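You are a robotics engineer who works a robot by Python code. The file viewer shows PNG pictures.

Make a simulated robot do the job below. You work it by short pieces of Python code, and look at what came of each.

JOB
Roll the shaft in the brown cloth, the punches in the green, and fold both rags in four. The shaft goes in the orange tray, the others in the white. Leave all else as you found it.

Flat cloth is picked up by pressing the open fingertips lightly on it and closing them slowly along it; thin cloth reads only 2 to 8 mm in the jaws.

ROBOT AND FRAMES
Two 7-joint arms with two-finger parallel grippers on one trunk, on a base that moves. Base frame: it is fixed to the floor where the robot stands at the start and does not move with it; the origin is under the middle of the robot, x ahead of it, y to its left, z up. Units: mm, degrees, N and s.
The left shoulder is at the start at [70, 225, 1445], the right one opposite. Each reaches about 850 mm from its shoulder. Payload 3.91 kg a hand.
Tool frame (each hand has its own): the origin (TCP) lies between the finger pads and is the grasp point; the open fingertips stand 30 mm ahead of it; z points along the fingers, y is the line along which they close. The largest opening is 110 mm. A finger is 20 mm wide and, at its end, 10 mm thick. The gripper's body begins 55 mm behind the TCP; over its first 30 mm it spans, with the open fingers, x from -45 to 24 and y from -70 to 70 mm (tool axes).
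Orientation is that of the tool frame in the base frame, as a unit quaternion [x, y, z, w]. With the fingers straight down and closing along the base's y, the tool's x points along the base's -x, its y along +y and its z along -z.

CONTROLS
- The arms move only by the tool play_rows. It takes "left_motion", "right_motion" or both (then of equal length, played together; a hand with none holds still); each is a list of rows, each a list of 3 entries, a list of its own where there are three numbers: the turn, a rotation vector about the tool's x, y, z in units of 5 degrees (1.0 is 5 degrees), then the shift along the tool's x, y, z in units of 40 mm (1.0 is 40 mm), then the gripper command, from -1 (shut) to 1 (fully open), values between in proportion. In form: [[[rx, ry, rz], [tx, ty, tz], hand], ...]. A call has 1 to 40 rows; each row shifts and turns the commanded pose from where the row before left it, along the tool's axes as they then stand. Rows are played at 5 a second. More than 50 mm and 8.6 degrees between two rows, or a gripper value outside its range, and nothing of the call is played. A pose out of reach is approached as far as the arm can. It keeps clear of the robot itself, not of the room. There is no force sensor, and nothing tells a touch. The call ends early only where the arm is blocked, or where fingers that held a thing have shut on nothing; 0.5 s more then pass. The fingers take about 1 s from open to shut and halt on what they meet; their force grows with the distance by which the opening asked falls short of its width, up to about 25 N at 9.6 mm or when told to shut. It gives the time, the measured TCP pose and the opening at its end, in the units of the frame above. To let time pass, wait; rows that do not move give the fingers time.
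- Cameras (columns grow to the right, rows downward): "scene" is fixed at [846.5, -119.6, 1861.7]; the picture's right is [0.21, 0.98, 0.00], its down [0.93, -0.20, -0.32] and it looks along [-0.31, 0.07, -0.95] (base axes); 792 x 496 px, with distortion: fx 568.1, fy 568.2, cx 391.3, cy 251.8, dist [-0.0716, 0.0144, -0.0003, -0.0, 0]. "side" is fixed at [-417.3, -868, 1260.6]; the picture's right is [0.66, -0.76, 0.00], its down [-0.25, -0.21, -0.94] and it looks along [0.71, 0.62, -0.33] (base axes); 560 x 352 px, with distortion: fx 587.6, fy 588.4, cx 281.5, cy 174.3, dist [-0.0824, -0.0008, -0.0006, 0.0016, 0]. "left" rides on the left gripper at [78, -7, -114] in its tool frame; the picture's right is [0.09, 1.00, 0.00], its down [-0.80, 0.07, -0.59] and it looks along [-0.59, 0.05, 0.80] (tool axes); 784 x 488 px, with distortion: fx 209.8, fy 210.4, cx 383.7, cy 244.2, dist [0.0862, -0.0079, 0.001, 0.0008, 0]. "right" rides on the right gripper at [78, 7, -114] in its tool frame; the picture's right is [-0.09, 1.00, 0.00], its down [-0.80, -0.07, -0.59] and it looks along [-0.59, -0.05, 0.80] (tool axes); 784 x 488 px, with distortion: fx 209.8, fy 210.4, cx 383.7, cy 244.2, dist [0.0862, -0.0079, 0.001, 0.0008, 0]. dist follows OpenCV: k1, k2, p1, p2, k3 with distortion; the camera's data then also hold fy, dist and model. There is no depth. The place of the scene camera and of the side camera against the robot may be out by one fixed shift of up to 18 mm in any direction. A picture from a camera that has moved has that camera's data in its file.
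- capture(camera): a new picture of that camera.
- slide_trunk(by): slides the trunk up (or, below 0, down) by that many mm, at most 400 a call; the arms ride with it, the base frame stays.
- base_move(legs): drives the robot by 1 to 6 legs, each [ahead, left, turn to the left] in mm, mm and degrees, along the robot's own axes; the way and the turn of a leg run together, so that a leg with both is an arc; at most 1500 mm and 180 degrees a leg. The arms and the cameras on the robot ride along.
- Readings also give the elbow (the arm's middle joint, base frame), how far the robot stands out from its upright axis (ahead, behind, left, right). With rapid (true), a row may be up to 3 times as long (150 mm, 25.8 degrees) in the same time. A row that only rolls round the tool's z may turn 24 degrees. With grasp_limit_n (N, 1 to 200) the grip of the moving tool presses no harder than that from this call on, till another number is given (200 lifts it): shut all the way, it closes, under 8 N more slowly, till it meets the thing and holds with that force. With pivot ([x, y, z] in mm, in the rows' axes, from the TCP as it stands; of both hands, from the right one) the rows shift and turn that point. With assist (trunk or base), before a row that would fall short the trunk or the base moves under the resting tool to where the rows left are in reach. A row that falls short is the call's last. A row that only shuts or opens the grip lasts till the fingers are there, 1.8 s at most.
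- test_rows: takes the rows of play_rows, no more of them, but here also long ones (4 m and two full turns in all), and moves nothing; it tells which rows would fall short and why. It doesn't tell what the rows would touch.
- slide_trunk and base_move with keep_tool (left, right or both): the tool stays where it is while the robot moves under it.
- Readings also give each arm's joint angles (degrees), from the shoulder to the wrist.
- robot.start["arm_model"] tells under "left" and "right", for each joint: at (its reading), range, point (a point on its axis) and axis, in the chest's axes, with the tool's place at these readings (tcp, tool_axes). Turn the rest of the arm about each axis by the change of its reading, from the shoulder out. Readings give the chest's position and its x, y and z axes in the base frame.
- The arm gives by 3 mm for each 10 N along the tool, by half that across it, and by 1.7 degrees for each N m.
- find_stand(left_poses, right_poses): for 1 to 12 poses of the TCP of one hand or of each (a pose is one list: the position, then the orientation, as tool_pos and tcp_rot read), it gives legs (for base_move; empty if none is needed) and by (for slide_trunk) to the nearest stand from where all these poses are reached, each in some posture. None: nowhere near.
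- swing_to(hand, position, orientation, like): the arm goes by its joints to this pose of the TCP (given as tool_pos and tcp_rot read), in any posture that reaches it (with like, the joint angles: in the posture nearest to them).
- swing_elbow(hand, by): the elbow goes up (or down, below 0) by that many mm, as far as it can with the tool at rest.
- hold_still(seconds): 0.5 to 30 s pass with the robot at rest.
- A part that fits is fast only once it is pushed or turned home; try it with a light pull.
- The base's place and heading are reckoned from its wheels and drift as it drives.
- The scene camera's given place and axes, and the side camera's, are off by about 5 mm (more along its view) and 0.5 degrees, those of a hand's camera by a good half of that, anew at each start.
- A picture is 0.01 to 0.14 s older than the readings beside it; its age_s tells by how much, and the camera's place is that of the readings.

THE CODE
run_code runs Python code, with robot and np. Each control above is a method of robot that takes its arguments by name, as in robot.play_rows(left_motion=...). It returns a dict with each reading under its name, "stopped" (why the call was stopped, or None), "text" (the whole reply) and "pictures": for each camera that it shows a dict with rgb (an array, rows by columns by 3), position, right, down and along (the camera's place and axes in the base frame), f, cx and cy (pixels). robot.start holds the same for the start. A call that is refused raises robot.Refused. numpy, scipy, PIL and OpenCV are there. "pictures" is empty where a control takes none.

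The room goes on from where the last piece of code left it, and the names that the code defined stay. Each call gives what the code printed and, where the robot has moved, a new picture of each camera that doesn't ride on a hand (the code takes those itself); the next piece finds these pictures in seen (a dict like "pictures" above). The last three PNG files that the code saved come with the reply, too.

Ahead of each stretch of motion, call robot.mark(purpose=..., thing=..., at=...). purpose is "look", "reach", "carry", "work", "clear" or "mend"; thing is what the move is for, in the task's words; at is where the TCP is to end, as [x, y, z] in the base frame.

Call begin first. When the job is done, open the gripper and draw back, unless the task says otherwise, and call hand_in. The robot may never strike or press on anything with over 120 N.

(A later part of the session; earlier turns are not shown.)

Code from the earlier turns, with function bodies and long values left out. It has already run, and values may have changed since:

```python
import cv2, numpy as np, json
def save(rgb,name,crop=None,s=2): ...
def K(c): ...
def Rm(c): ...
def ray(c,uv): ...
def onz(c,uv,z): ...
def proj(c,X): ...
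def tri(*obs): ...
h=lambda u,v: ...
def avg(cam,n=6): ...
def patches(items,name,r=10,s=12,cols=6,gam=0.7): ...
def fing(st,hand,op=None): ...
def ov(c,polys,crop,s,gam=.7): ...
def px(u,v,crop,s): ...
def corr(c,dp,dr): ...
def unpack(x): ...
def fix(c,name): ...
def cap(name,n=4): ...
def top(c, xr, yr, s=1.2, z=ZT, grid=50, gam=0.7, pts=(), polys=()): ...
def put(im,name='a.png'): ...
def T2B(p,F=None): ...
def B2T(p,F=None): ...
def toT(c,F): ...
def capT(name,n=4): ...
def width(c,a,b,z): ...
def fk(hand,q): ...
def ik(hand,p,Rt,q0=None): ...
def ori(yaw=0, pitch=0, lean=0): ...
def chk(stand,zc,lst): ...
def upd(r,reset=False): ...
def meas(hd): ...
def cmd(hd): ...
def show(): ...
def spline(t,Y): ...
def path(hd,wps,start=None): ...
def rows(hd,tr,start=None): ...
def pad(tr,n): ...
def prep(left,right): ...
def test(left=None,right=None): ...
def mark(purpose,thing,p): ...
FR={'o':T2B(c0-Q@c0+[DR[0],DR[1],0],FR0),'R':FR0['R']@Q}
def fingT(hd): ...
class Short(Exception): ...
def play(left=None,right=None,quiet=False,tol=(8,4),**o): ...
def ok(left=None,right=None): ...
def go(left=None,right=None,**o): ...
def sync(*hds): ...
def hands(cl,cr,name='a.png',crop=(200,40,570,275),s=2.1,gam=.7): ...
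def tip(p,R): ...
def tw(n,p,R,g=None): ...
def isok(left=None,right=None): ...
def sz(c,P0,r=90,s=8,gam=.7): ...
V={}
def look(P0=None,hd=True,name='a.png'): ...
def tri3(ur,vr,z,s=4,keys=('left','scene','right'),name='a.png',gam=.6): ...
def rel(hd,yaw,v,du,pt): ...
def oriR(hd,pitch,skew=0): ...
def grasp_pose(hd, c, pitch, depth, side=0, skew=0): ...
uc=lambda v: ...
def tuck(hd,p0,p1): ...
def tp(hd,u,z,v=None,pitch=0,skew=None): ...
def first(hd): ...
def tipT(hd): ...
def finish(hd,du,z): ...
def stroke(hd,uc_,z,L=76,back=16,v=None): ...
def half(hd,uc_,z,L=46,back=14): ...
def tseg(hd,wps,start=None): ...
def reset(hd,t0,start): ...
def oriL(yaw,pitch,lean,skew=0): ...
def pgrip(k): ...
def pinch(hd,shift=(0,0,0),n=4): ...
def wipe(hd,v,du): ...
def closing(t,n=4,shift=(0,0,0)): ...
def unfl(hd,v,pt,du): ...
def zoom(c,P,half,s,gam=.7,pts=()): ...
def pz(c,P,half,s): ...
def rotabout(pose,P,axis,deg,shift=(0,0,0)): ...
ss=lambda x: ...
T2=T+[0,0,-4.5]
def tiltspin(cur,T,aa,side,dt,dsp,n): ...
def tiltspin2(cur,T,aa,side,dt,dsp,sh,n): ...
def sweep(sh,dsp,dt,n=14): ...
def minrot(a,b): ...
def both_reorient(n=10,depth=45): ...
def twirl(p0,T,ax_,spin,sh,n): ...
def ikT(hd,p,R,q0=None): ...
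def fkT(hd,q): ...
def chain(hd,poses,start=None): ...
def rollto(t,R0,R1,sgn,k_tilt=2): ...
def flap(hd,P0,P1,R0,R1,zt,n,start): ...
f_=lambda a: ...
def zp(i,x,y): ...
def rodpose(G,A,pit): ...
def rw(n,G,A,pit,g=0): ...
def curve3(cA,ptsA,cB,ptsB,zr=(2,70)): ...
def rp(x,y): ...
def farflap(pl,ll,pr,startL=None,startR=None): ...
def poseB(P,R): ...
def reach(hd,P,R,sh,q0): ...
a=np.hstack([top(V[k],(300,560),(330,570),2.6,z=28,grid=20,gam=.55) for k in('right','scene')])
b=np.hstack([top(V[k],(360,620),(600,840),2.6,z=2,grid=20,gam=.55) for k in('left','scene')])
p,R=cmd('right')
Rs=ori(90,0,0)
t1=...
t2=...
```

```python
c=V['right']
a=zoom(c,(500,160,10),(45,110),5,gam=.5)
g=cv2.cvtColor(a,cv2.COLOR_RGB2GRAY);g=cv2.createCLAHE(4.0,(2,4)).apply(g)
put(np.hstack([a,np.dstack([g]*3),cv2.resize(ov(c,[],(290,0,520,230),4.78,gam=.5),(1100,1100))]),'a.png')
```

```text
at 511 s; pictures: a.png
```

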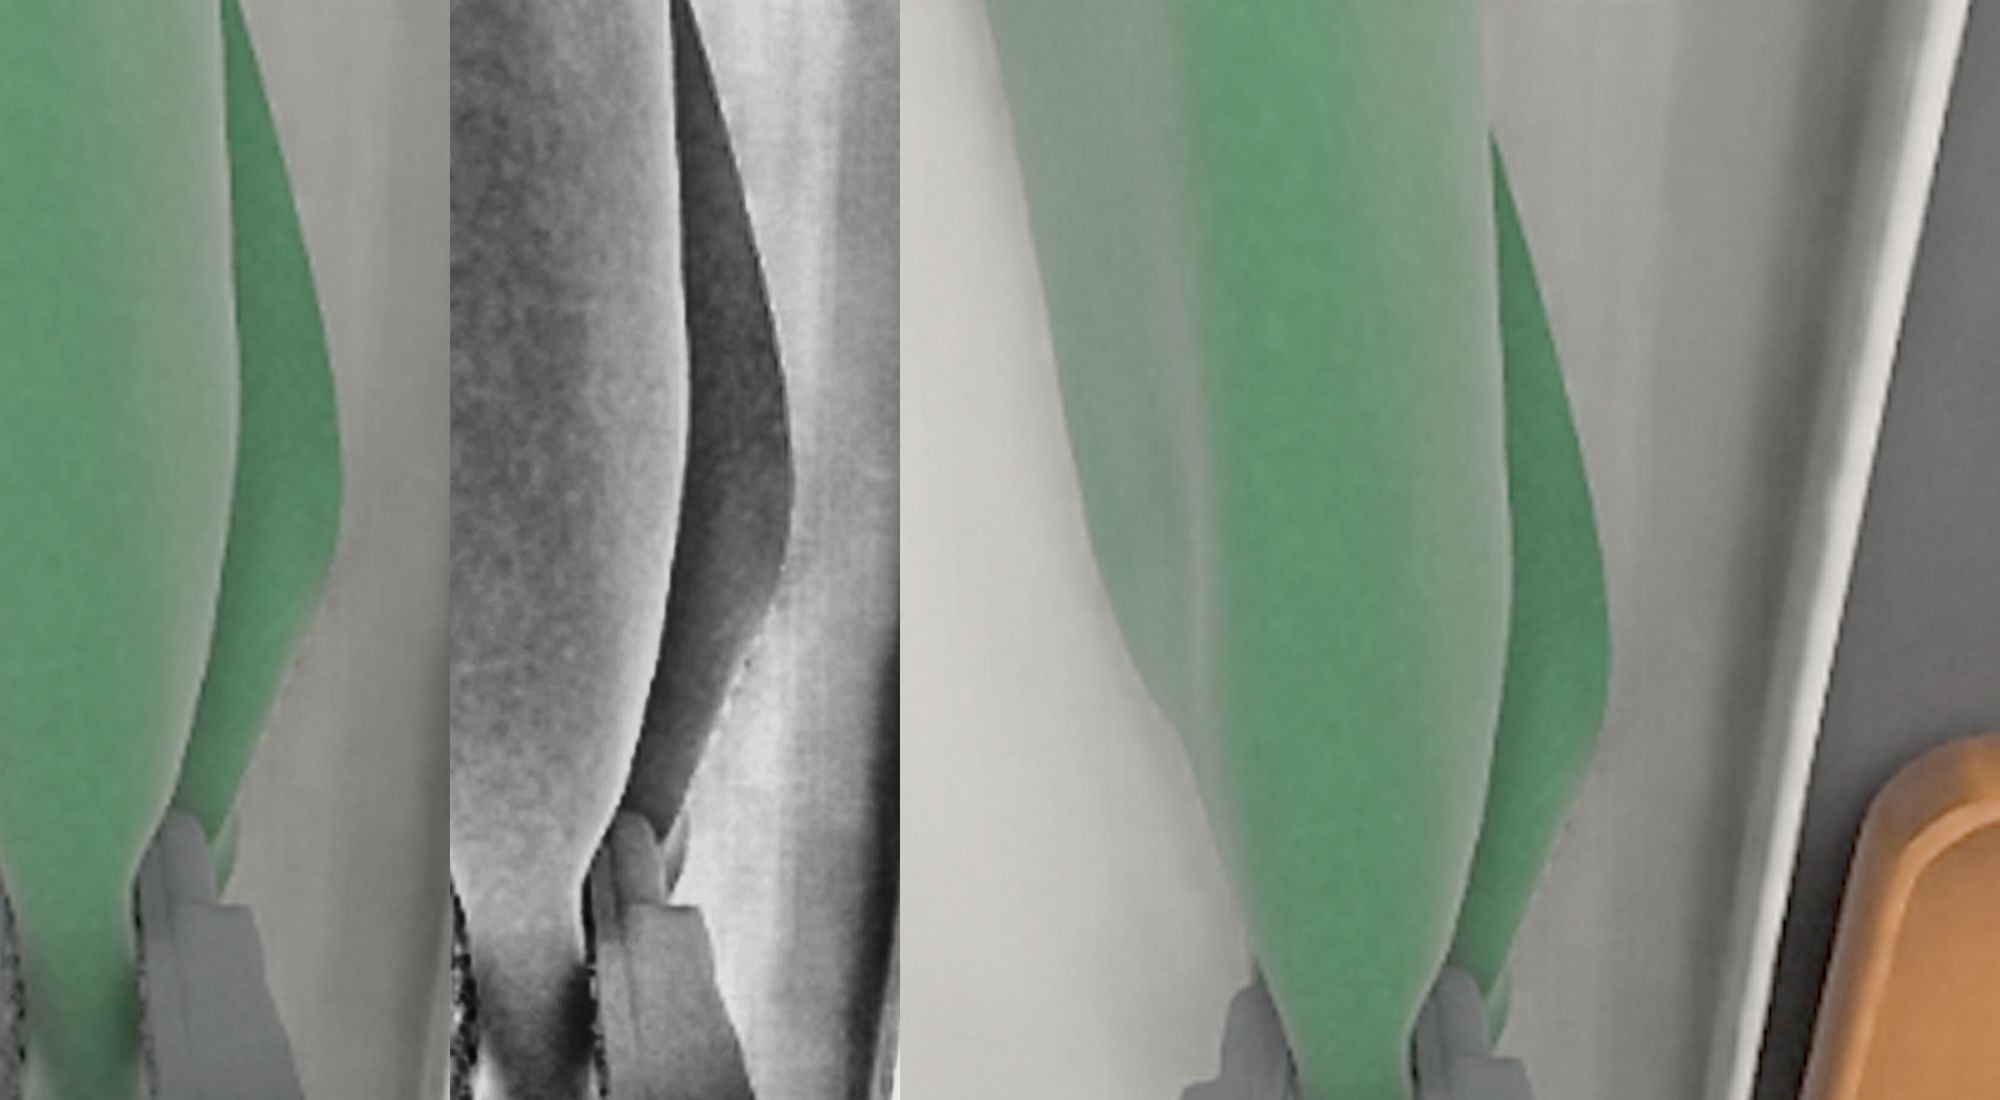

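```python
R30=ori(90,31,0)
mark('mend','punches',tip((536,202,29),R30))
t1=path('right',[tw(3,(524,200,62),ori(90,17,0),0),tw(5,(625,202,66),R30,0),tw(2,(636,202,53),R30,0)])
t2=path('right',[tw(4,(612,202,43),R30,0),tw(5,(565,202,34),R30,0),tw(4,(536,202,28.5),R30,0)],start=t1[-1])
go(right=t1)
look((620,170,30))
A1=zoom(V['side'],(600,170,35),(60,40),7,gam=.8);B1=ov(V['right'],[],(190,0,600,280),2,gam=.7)
put(np.hstack([A1,B1]),'b.png')
```

```text
rows 10 took 3.2
t 514.3 stopped None chest z 1336.6
left [243.6 660.1 124.4] -cmd [ 0.3 -0.5  0. ] [0. 0. 0.] open 29.9 q [62, 37, -99, 125, -68, -32, 80] elb [ 272. 1003.  418.]
right [621.  202.1  80. ] -cmd [0.5 0.1 1.3] [-0.1 -0.1  0.1] open 16.1 q [68, 51, -100, 62, -28, -6, 10] elb [237. 168. 457.]
at 514 s; pictures: scene, side, a.png, b.png
```

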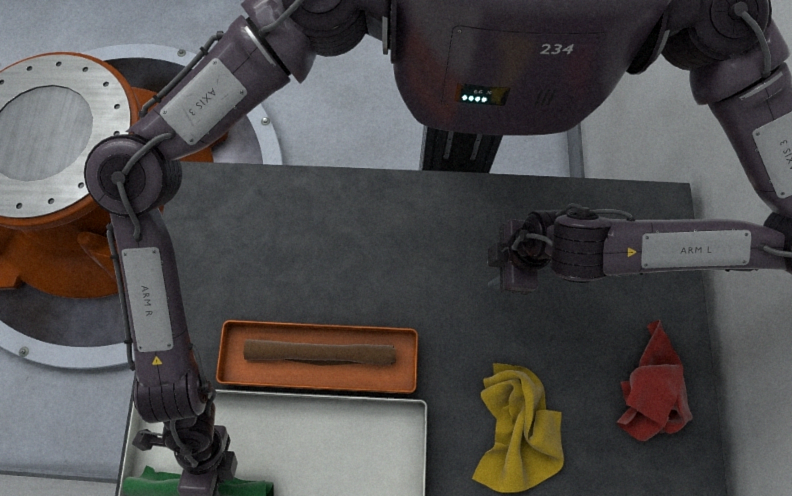

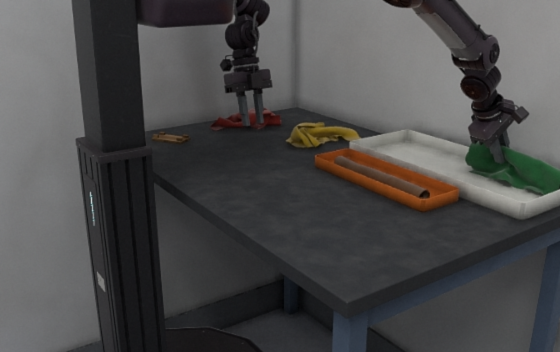

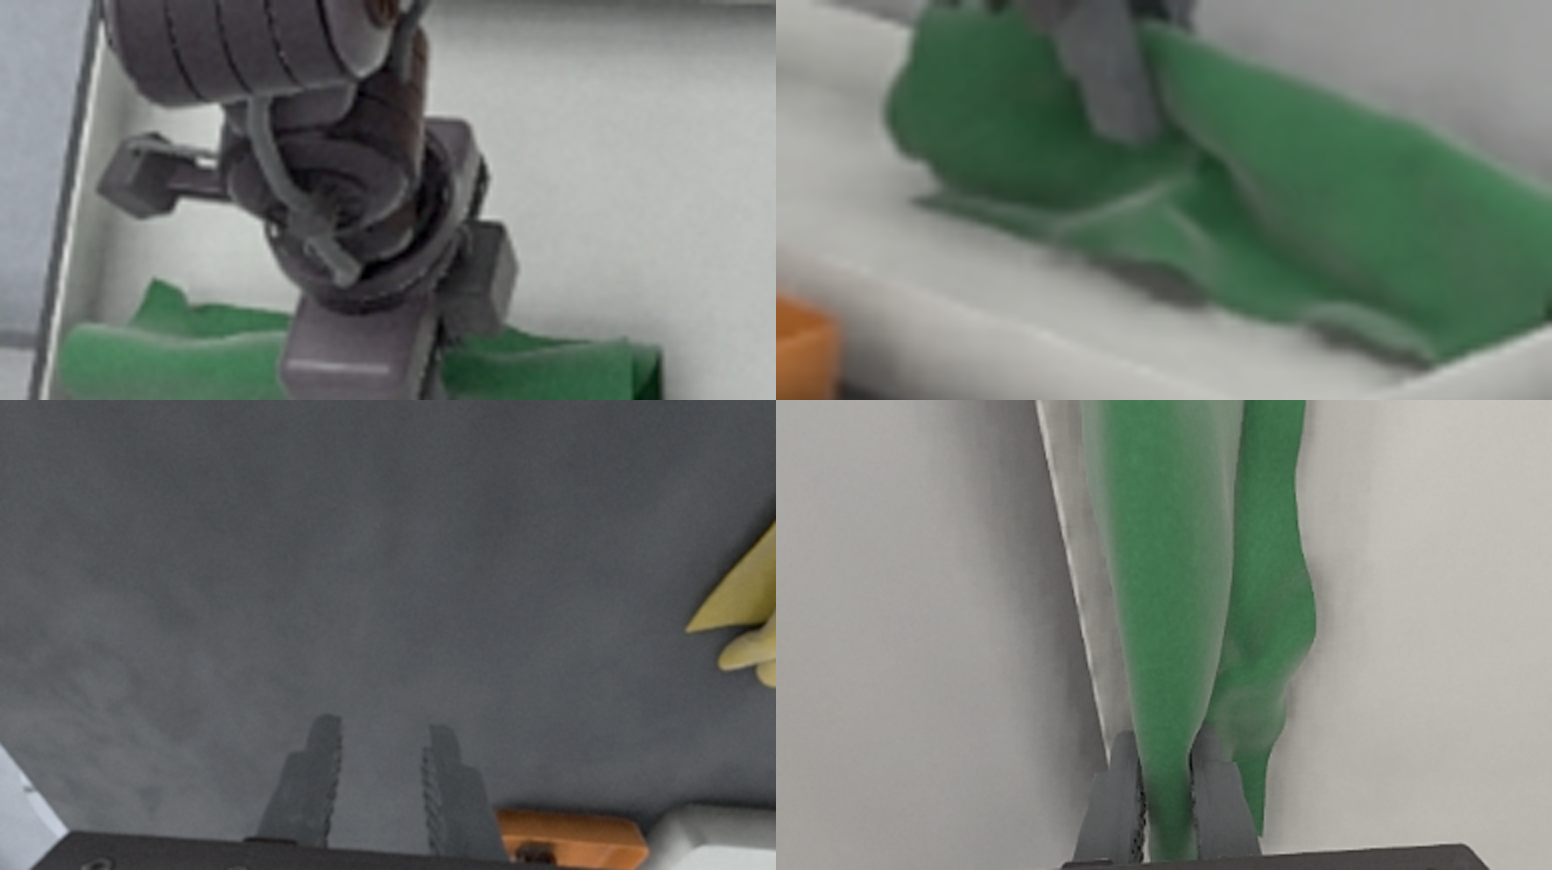

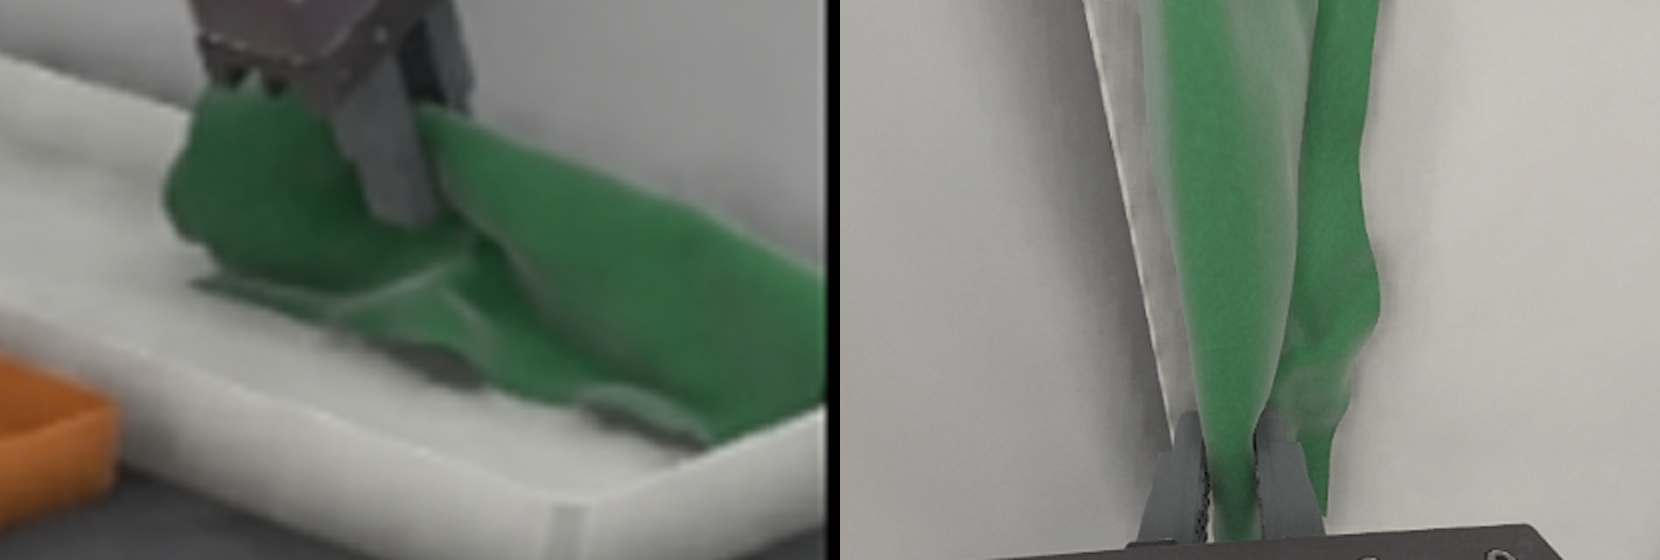

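```python
R40=ori(90,40,0)
go(right=path('right',[tw(4,(648,202,86),R40,0)]))
look((630,170,50))
A1=zoom(V['side'],(610,170,55),(55,40),7,gam=.8);B1=ov(V['right'],[],(190,0,600,280),2,gam=.7)
put(np.hstack([A1,B1]),'b.png')
put(np.hstack([top(V[k],(540,700),(20,330),2.6,z=25,grid=20,gam=.8) for k in('scene','right')]),'c.png')
```

```text
rows 4 took 1.3
t 515.6 stopped None chest z 1336.6
left [243.6 660.1 124.3] -cmd [ 0.3 -0.5 -0.1] [0. 0. 0.] open 29.9 q [62, 37, -99, 125, -68, -32, 80] elb [ 272. 1003.  418.]
right [629.4 201.5 110.9] -cmd [ 0.7 -0.5  1.9] [ 0.2  0.  -0. ] open 16.1 q [67, 57, -99, 70, -19, -10, 9] elb [215. 149. 464.]
at 516 s; pictures: scene, side, a.png, b.png, c.png
```

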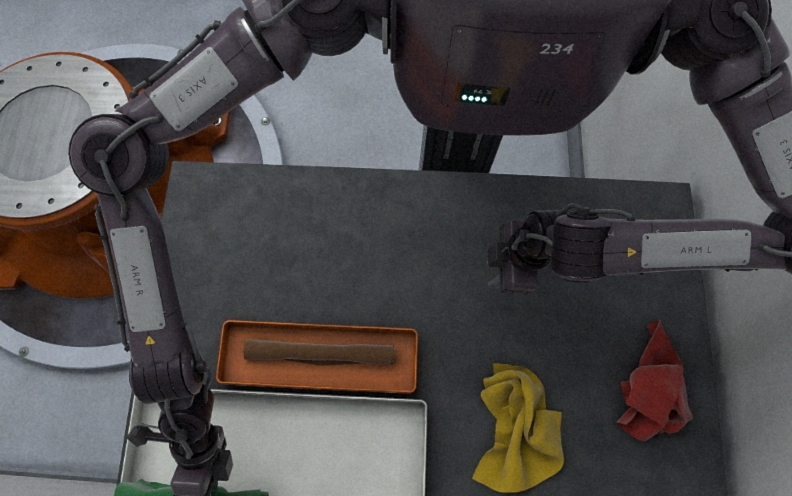

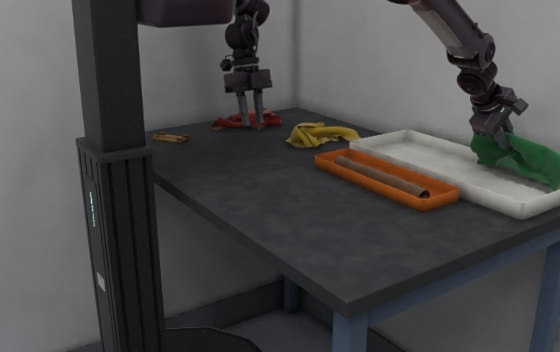

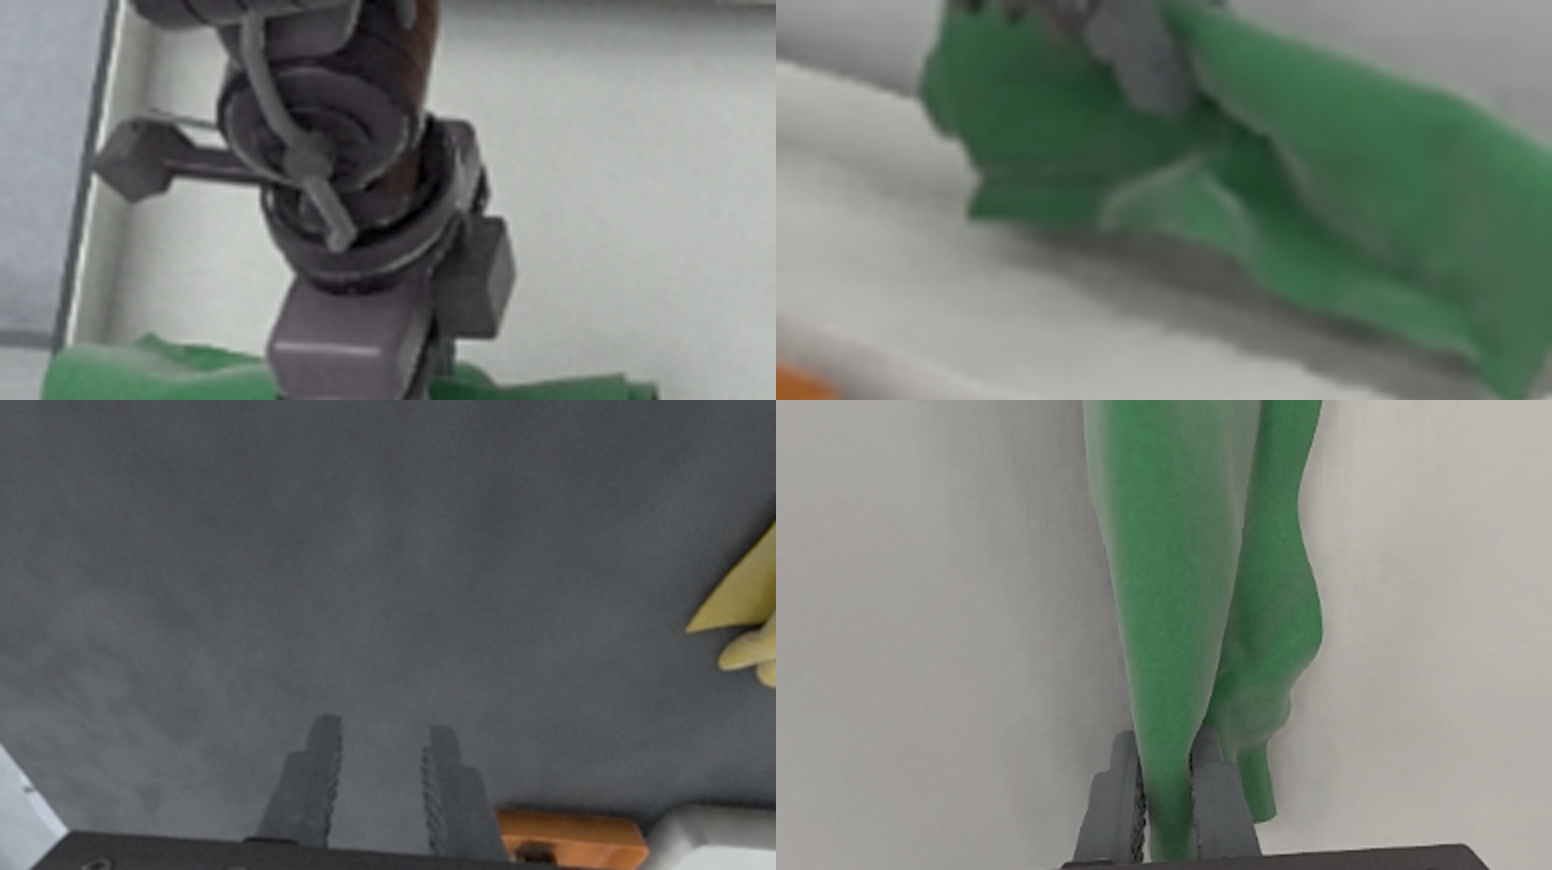

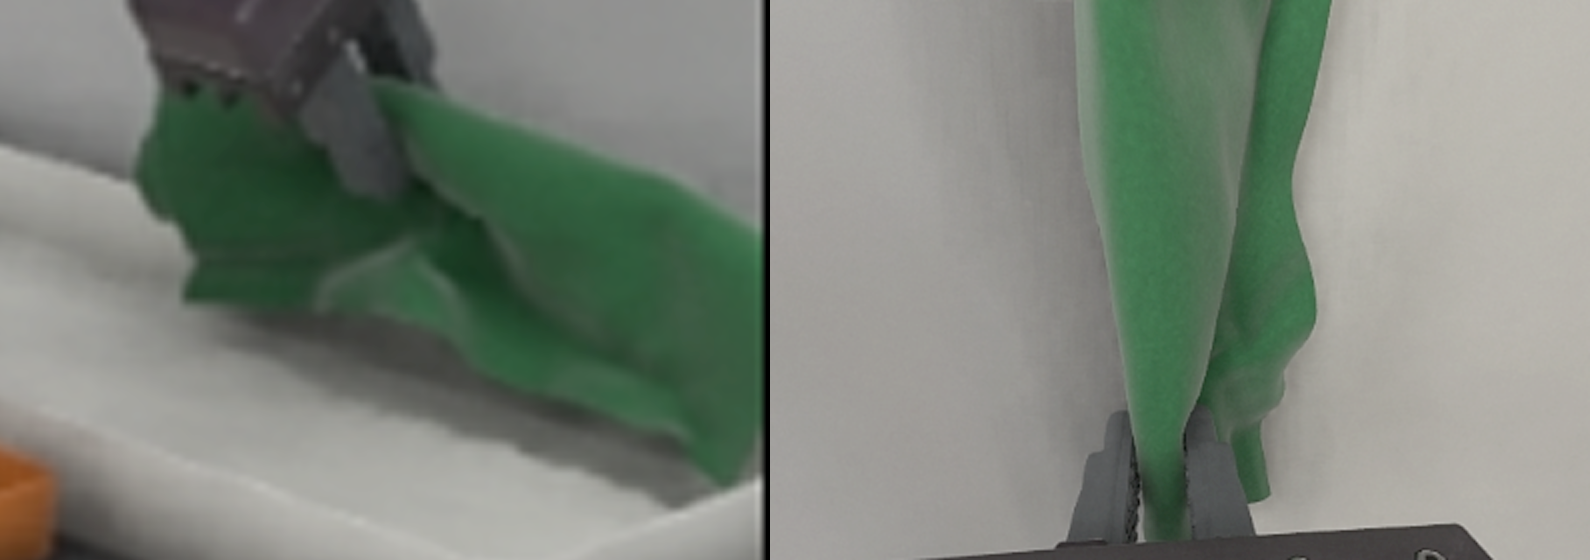

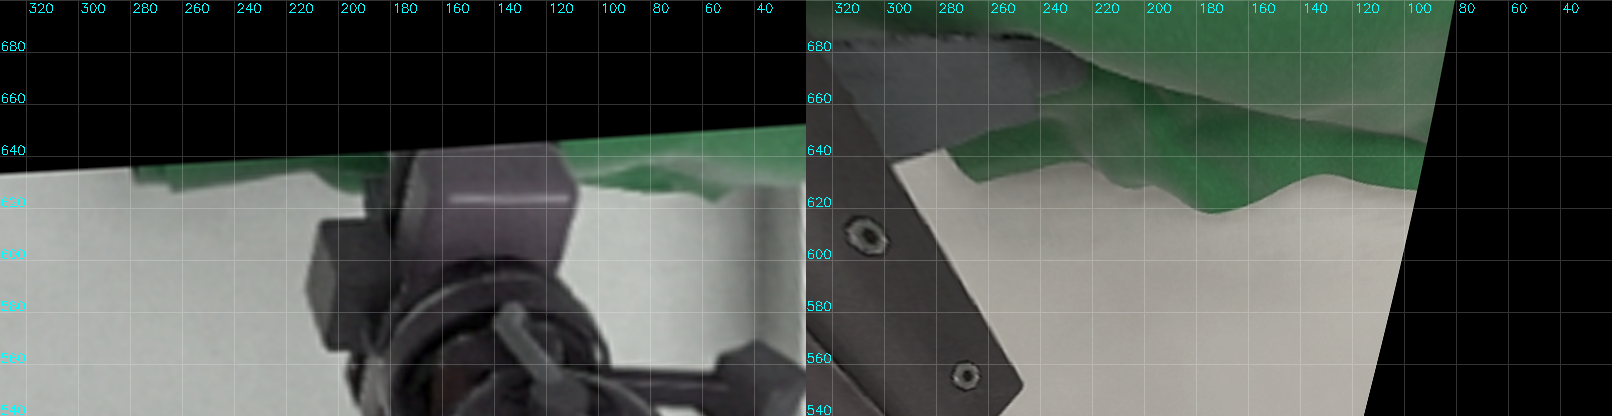

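```python
R46=ori(90,46,0)
go(right=path('right',[tw(2,(650,202,70),R46,0),tw(3,(622,202,58),R46,0),tw(3,(592,202,48),R46,0)]))
look((600,170,30))
A1=zoom(V['side'],(590,170,35),(55,40),7,gam=.8);B1=ov(V['right'],[],(190,0,600,280),2,gam=.7)
put(np.hstack([A1,B1]),'b.png')
put(np.hstack([top(V[k],(520,680),(20,330),2.6,z=8,grid=20,gam=.8) for k in('scene','right')]),'c.png')
```

```text
rows 8 took 2.6
t 518.2 stopped None chest z 1336.6
left [243.6 660.2 124.3] -cmd [ 0.3 -0.4 -0.1] [0. 0. 0.] open 29.9 q [62, 37, -99, 125, -68, -32, 80] elb [ 272. 1003.  418.]
right [570.8 202.1  70.6] -cmd [0.4 0.1 1.8] [ 0.   0.1 -0. ] open 16.1 q [57, 63, -101, 78, -1, -15, 5] elb [176. 131. 451.]
at 519 s; pictures: scene, side, a.png, b.png, c.png
```

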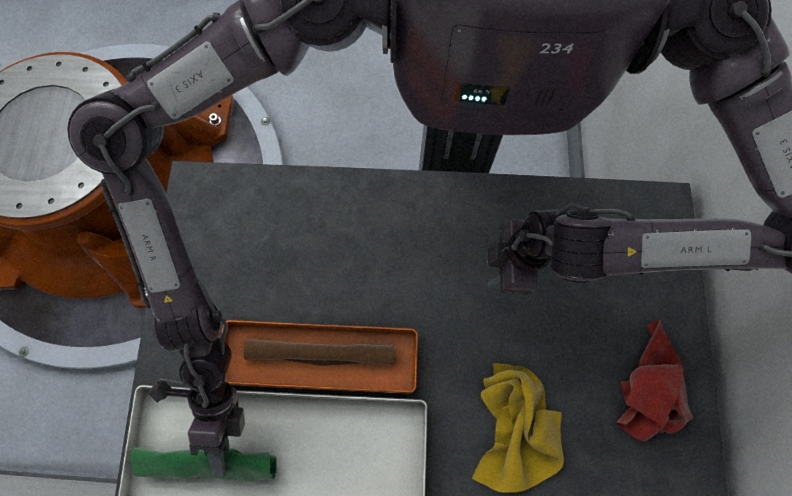

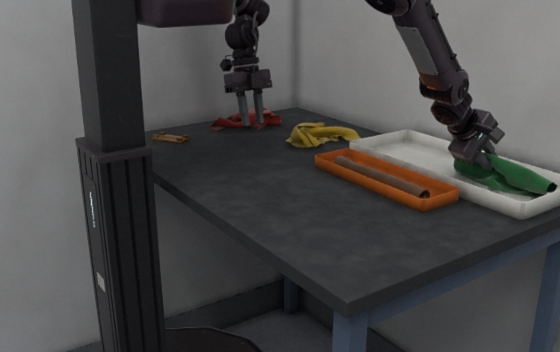

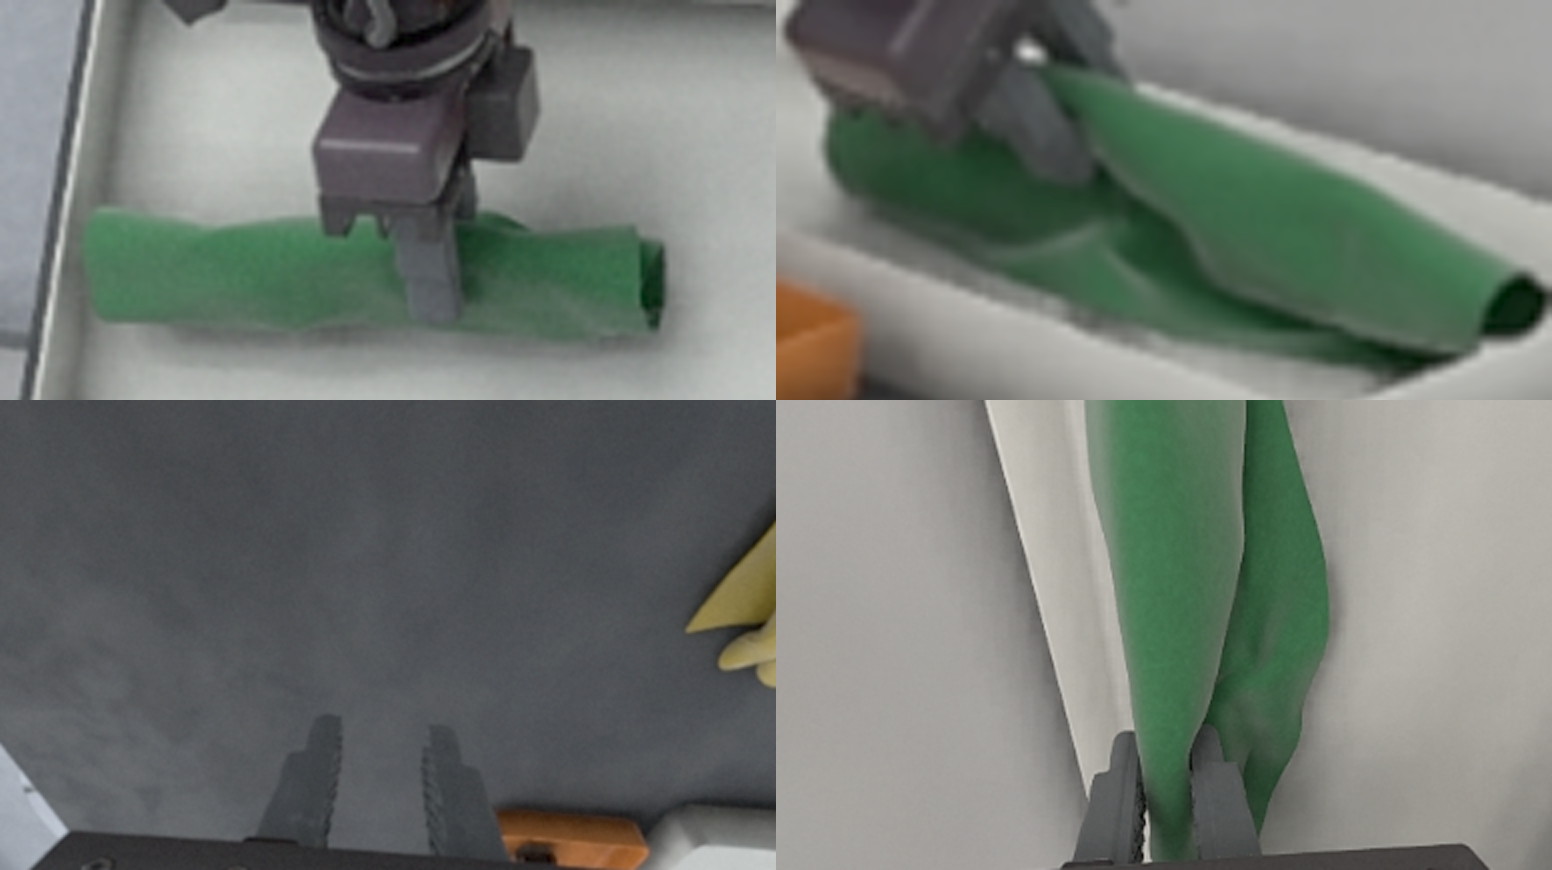

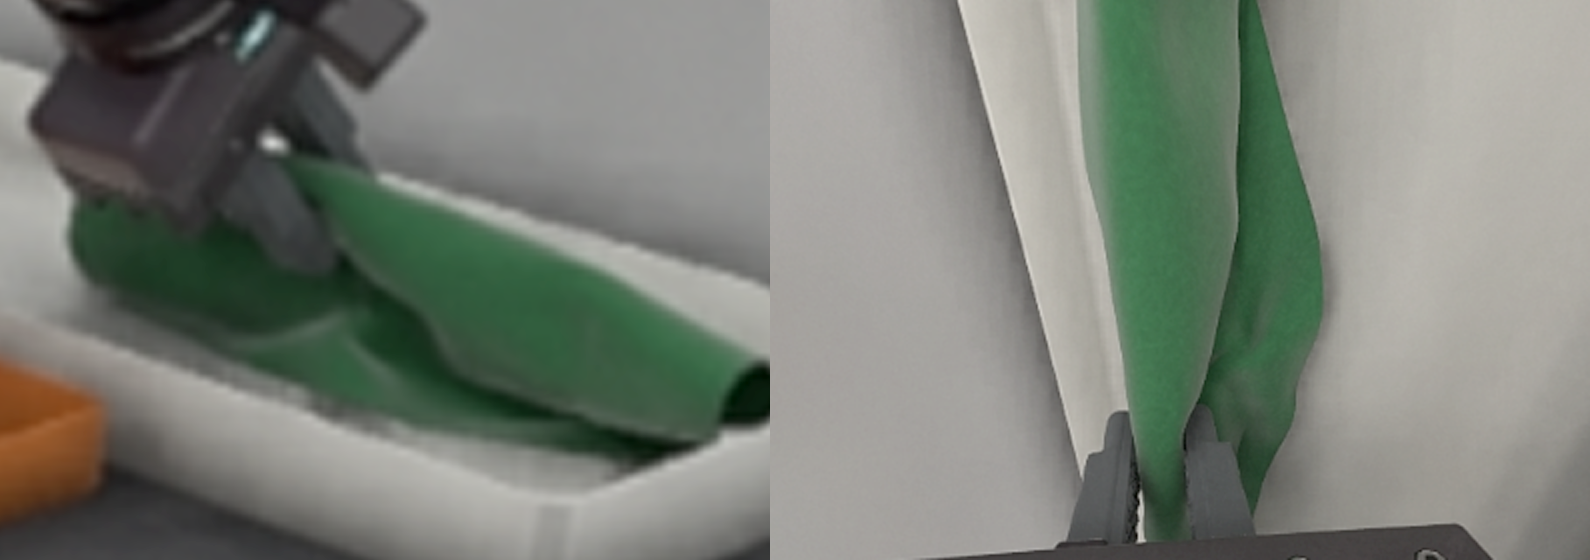

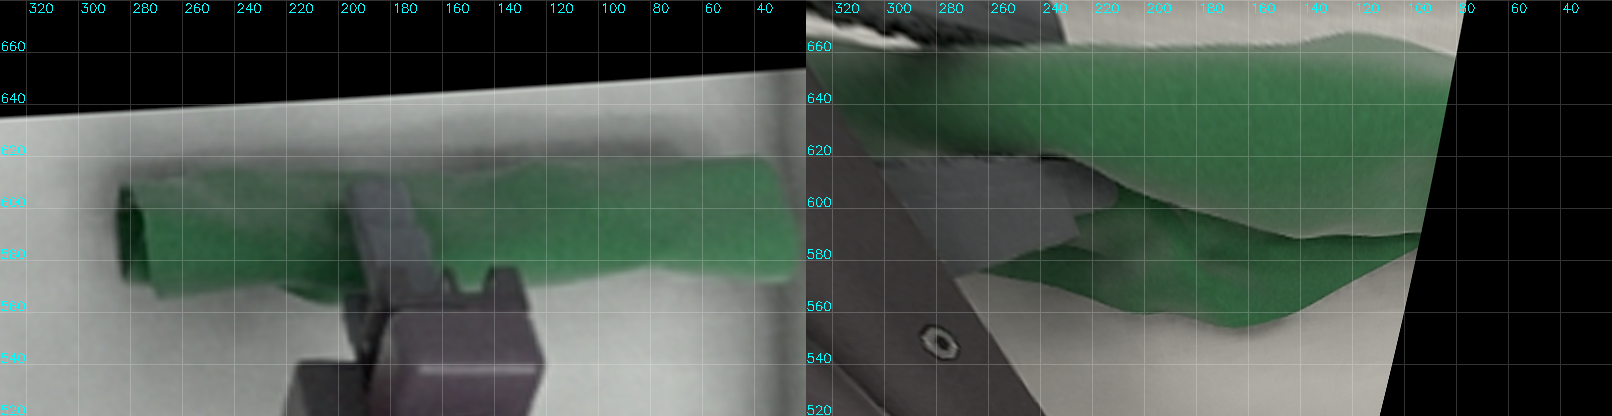

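```python
R12=ori(90,12,0)
go(right=path('right',[tw(5,(584,202,30),R12,0)]))
look((580,170,30));T1=top(V['right'],(480,660),(60,300),2.6,z=6,grid=20,gam=.7)
go(right=path('right',[tw(5,(554,202,27.5),R12,0)]))
look((560,170,30));T2=top(V['right'],(480,660),(60,300),2.6,z=6,grid=20,gam=.7)
put(np.hstack([T1,T2,top(V['scene'],(480,660),(20,300),2.6,z=6,grid=20,gam=.7)]),'c.png')
```

```text
Traceback (most recent call last):
  File "code194", line 2, in <module>
    go(right=path('right',[tw(5,(584,202,30),R12,0)]))
    ~~^^^^^^^^^^^^^^^^^^^^^^^^^^^^^^^^^^^^^^^^^^^^^^^^
  File "code16", line 7, in go
    ok(left,right);return play(left,right,**o)
                          ~~~~^^^^^^^^^^^^^^^^
  File "code13", line 6, in play
    r=robot.play_rows(**kw,**o);t0=STATE['t'];upd(r);LAST['r']=r
Refused: row 3 steps farther than a row can; nothing moved
at 519 s; pictures: scene, side
```

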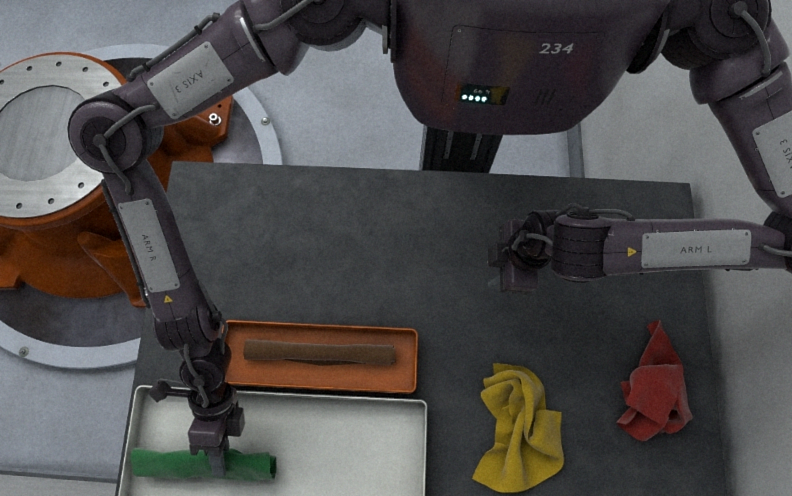

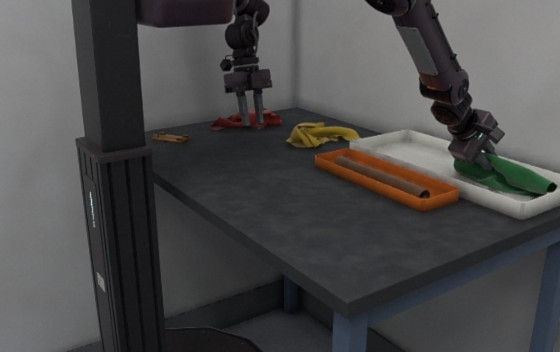

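```python
import inspect
show()
look([560,180,20])
```

```text
t 518.2 stopped None chest z 1336.6
left [243.6 660.2 124.3] -cmd [ 0.3 -0.4 -0.1] [0. 0. 0.] open 29.9 q [62, 37, -99, 125, -68, -32, 80] elb [ 272. 1003.  418.]
right [570.8 202.1  70.6] -cmd [0.4 0.1 1.8] [ 0.   0.1 -0. ] open 16.1 q [57, 63, -101, 78, -1, -15, 5] elb [176. 131. 451.]
at 519 s; pictures: a.png
```

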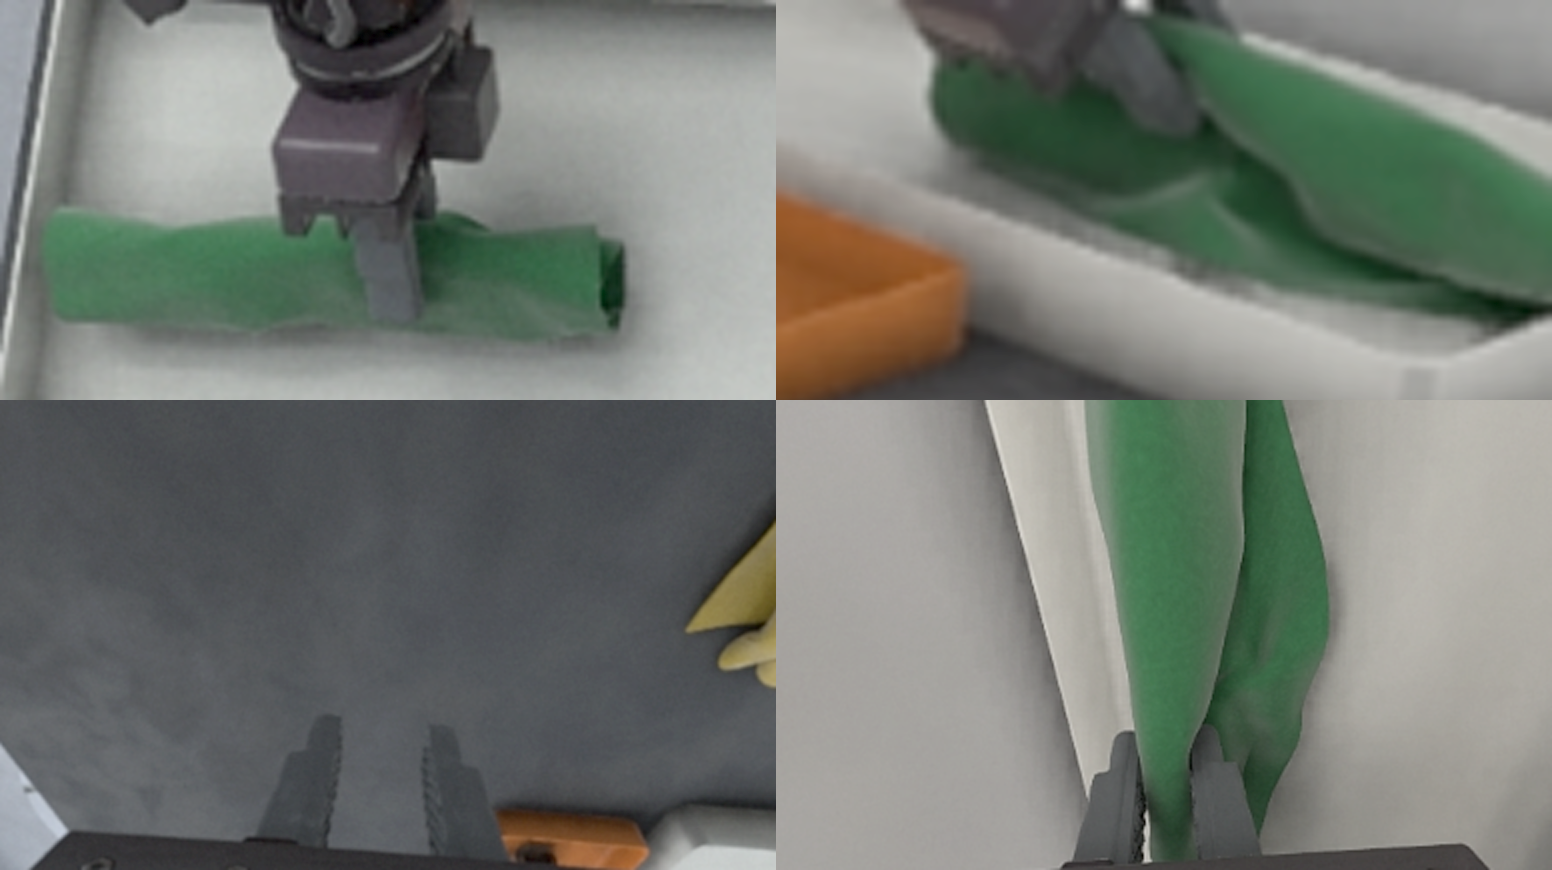

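```python
R12=ori(90,12,0)
tr=path('right',[tw(8,[584,202,30],R12),tw(4,[554,202,27.5],R12)])
print(isok(None,tr))
mark('carry','punches rolled in the green cloth',[554,202,57])
go(None,tr)
look([555,180,15])
```

```text
True
rows 12 took 3.2
t 521.4 stopped None chest z 1336.4
left [243.1 660.4 124.3] -cmd [-0.1 -0.2 -0.1] [0. 0. 0.] open 29.9 q [62, 37, -99, 125, -68, -32, 80] elb [ 272. 1002.  417.]
right [548.9 202.   62. ] -cmd [ 1.1 -0.   5.2] [ 0.  -0.4 -0. ] open 16.1 q [69, 51, -100, 62, -49, -2, 12] elb [240. 169. 461.]
at 522 s; pictures: scene, side, a.png
```

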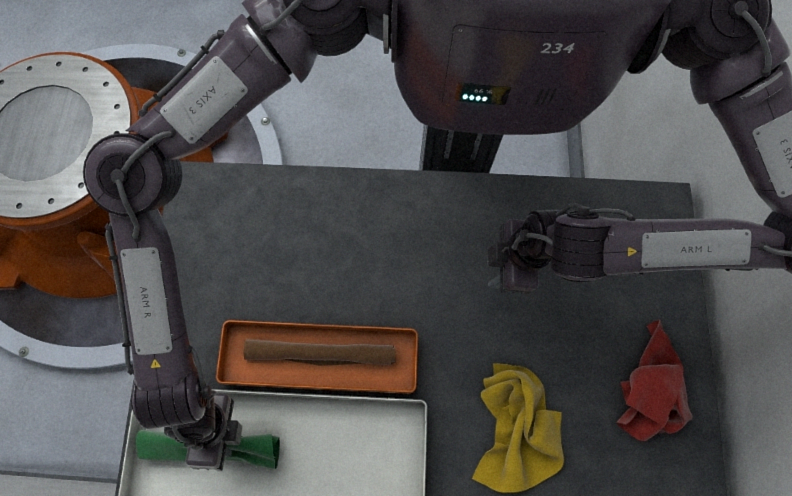

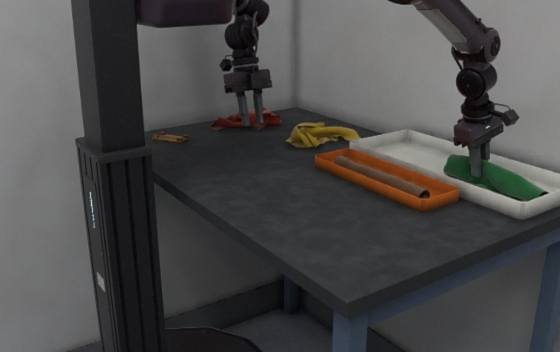

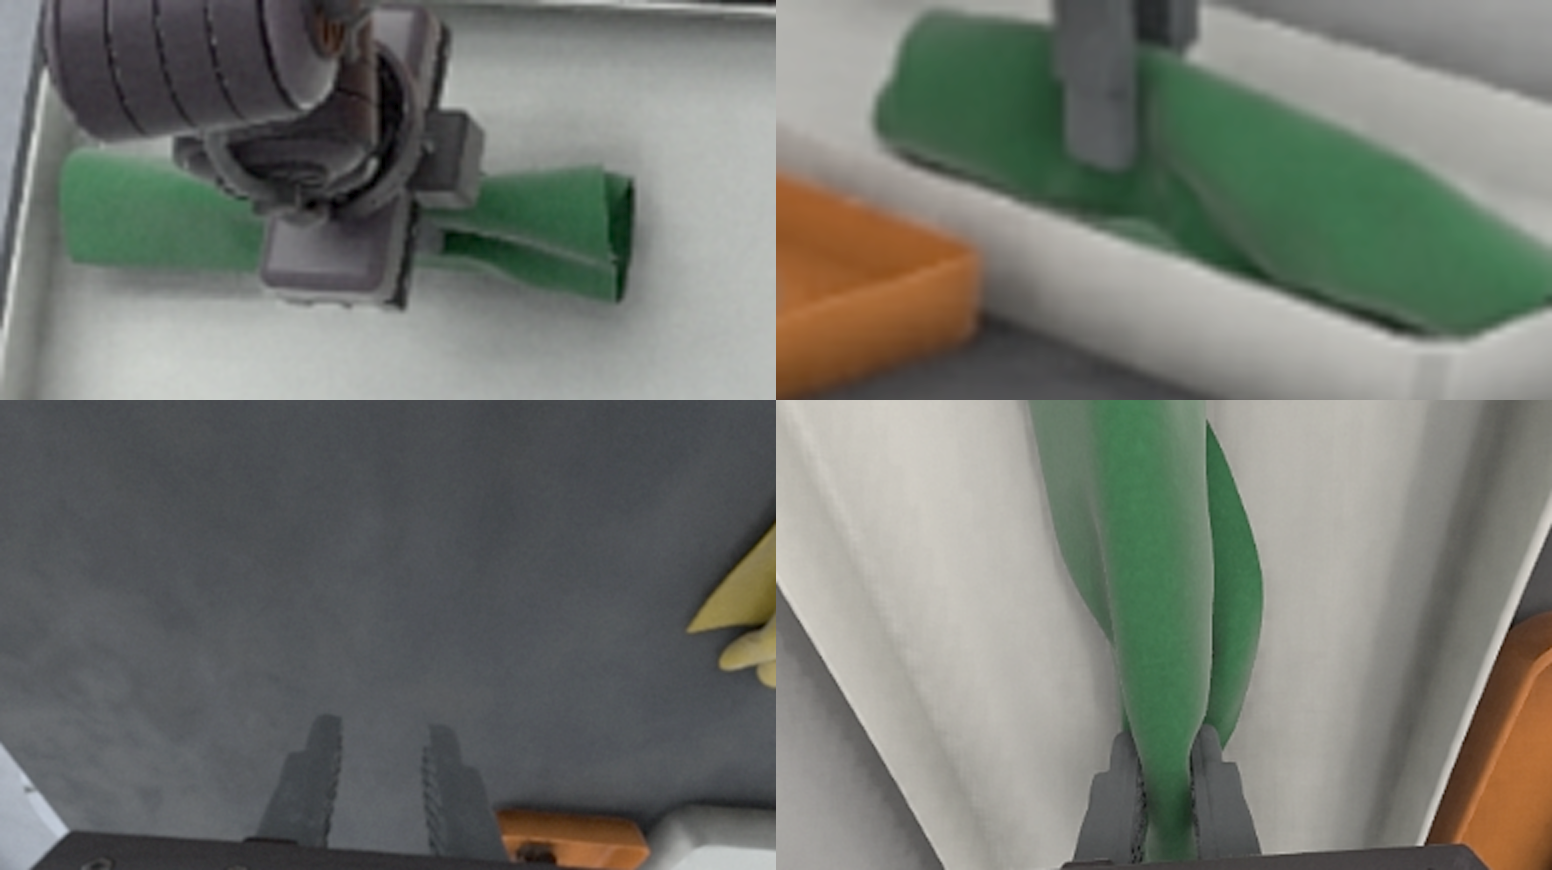

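```python
a=top(V['right'],(480,640),(20,320),s=3,z=4,grid=20)
put(a,'a.png')
```

```text
at 522 s; pictures: a.png
```

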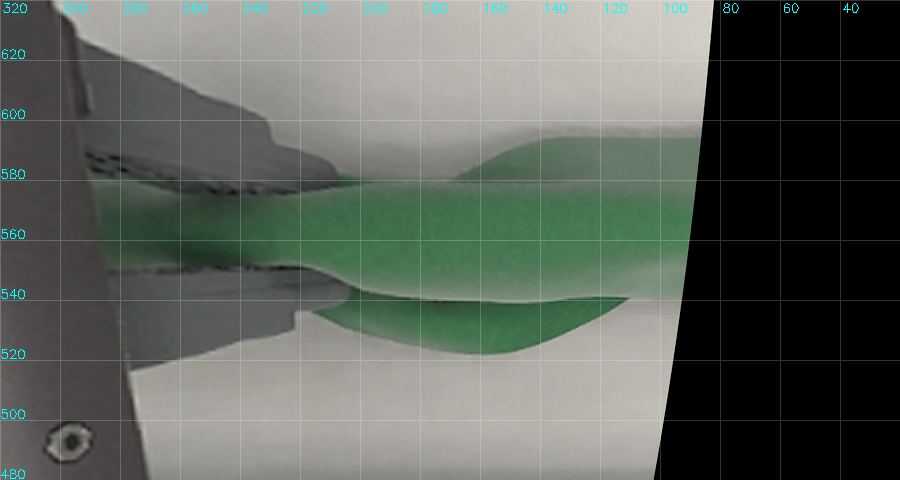

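```python
a=zoom(V['side'],[545,165,20],70,9)
print(a.shape)
b=ov(V['right'],[],(300,0,500,280),4)
h=max(a.shape[0],b.shape[0])
def padh(i,h): return np.vstack([i,np.zeros((h-i.shape[0],i.shape[1],3),np.uint8)])
put(np.hstack([padh(a,h),padh(b,h)]),'a.png')
```

```text
Traceback (most recent call last):
  File "code198", line 1, in <module>
    a=zoom(V['side'],[545,165,20],70,9)
  File "code75", line 3, in zoom
    x0,y0=int(q[0]-half[0]),int(q[1]-half[1])
                   ~~~~^^^
TypeError: 'int' object is not subscriptable
at 522 s; pictures: none, as the robot has not moved
```

```python
a=zoom(V['side'],[545,165,20],(60,35),9)
b=ov(V['right'],[],(300,0,500,280),3)
h=max(a.shape[0],b.shape[0])
def padh(i,h): return np.vstack([i,np.zeros((h-i.shape[0],i.shape[1],3),np.uint8)])
put(np.hstack([padh(a,h),padh(b,h)]),'a.png')
```

```text
at 522 s; pictures: a.png
```

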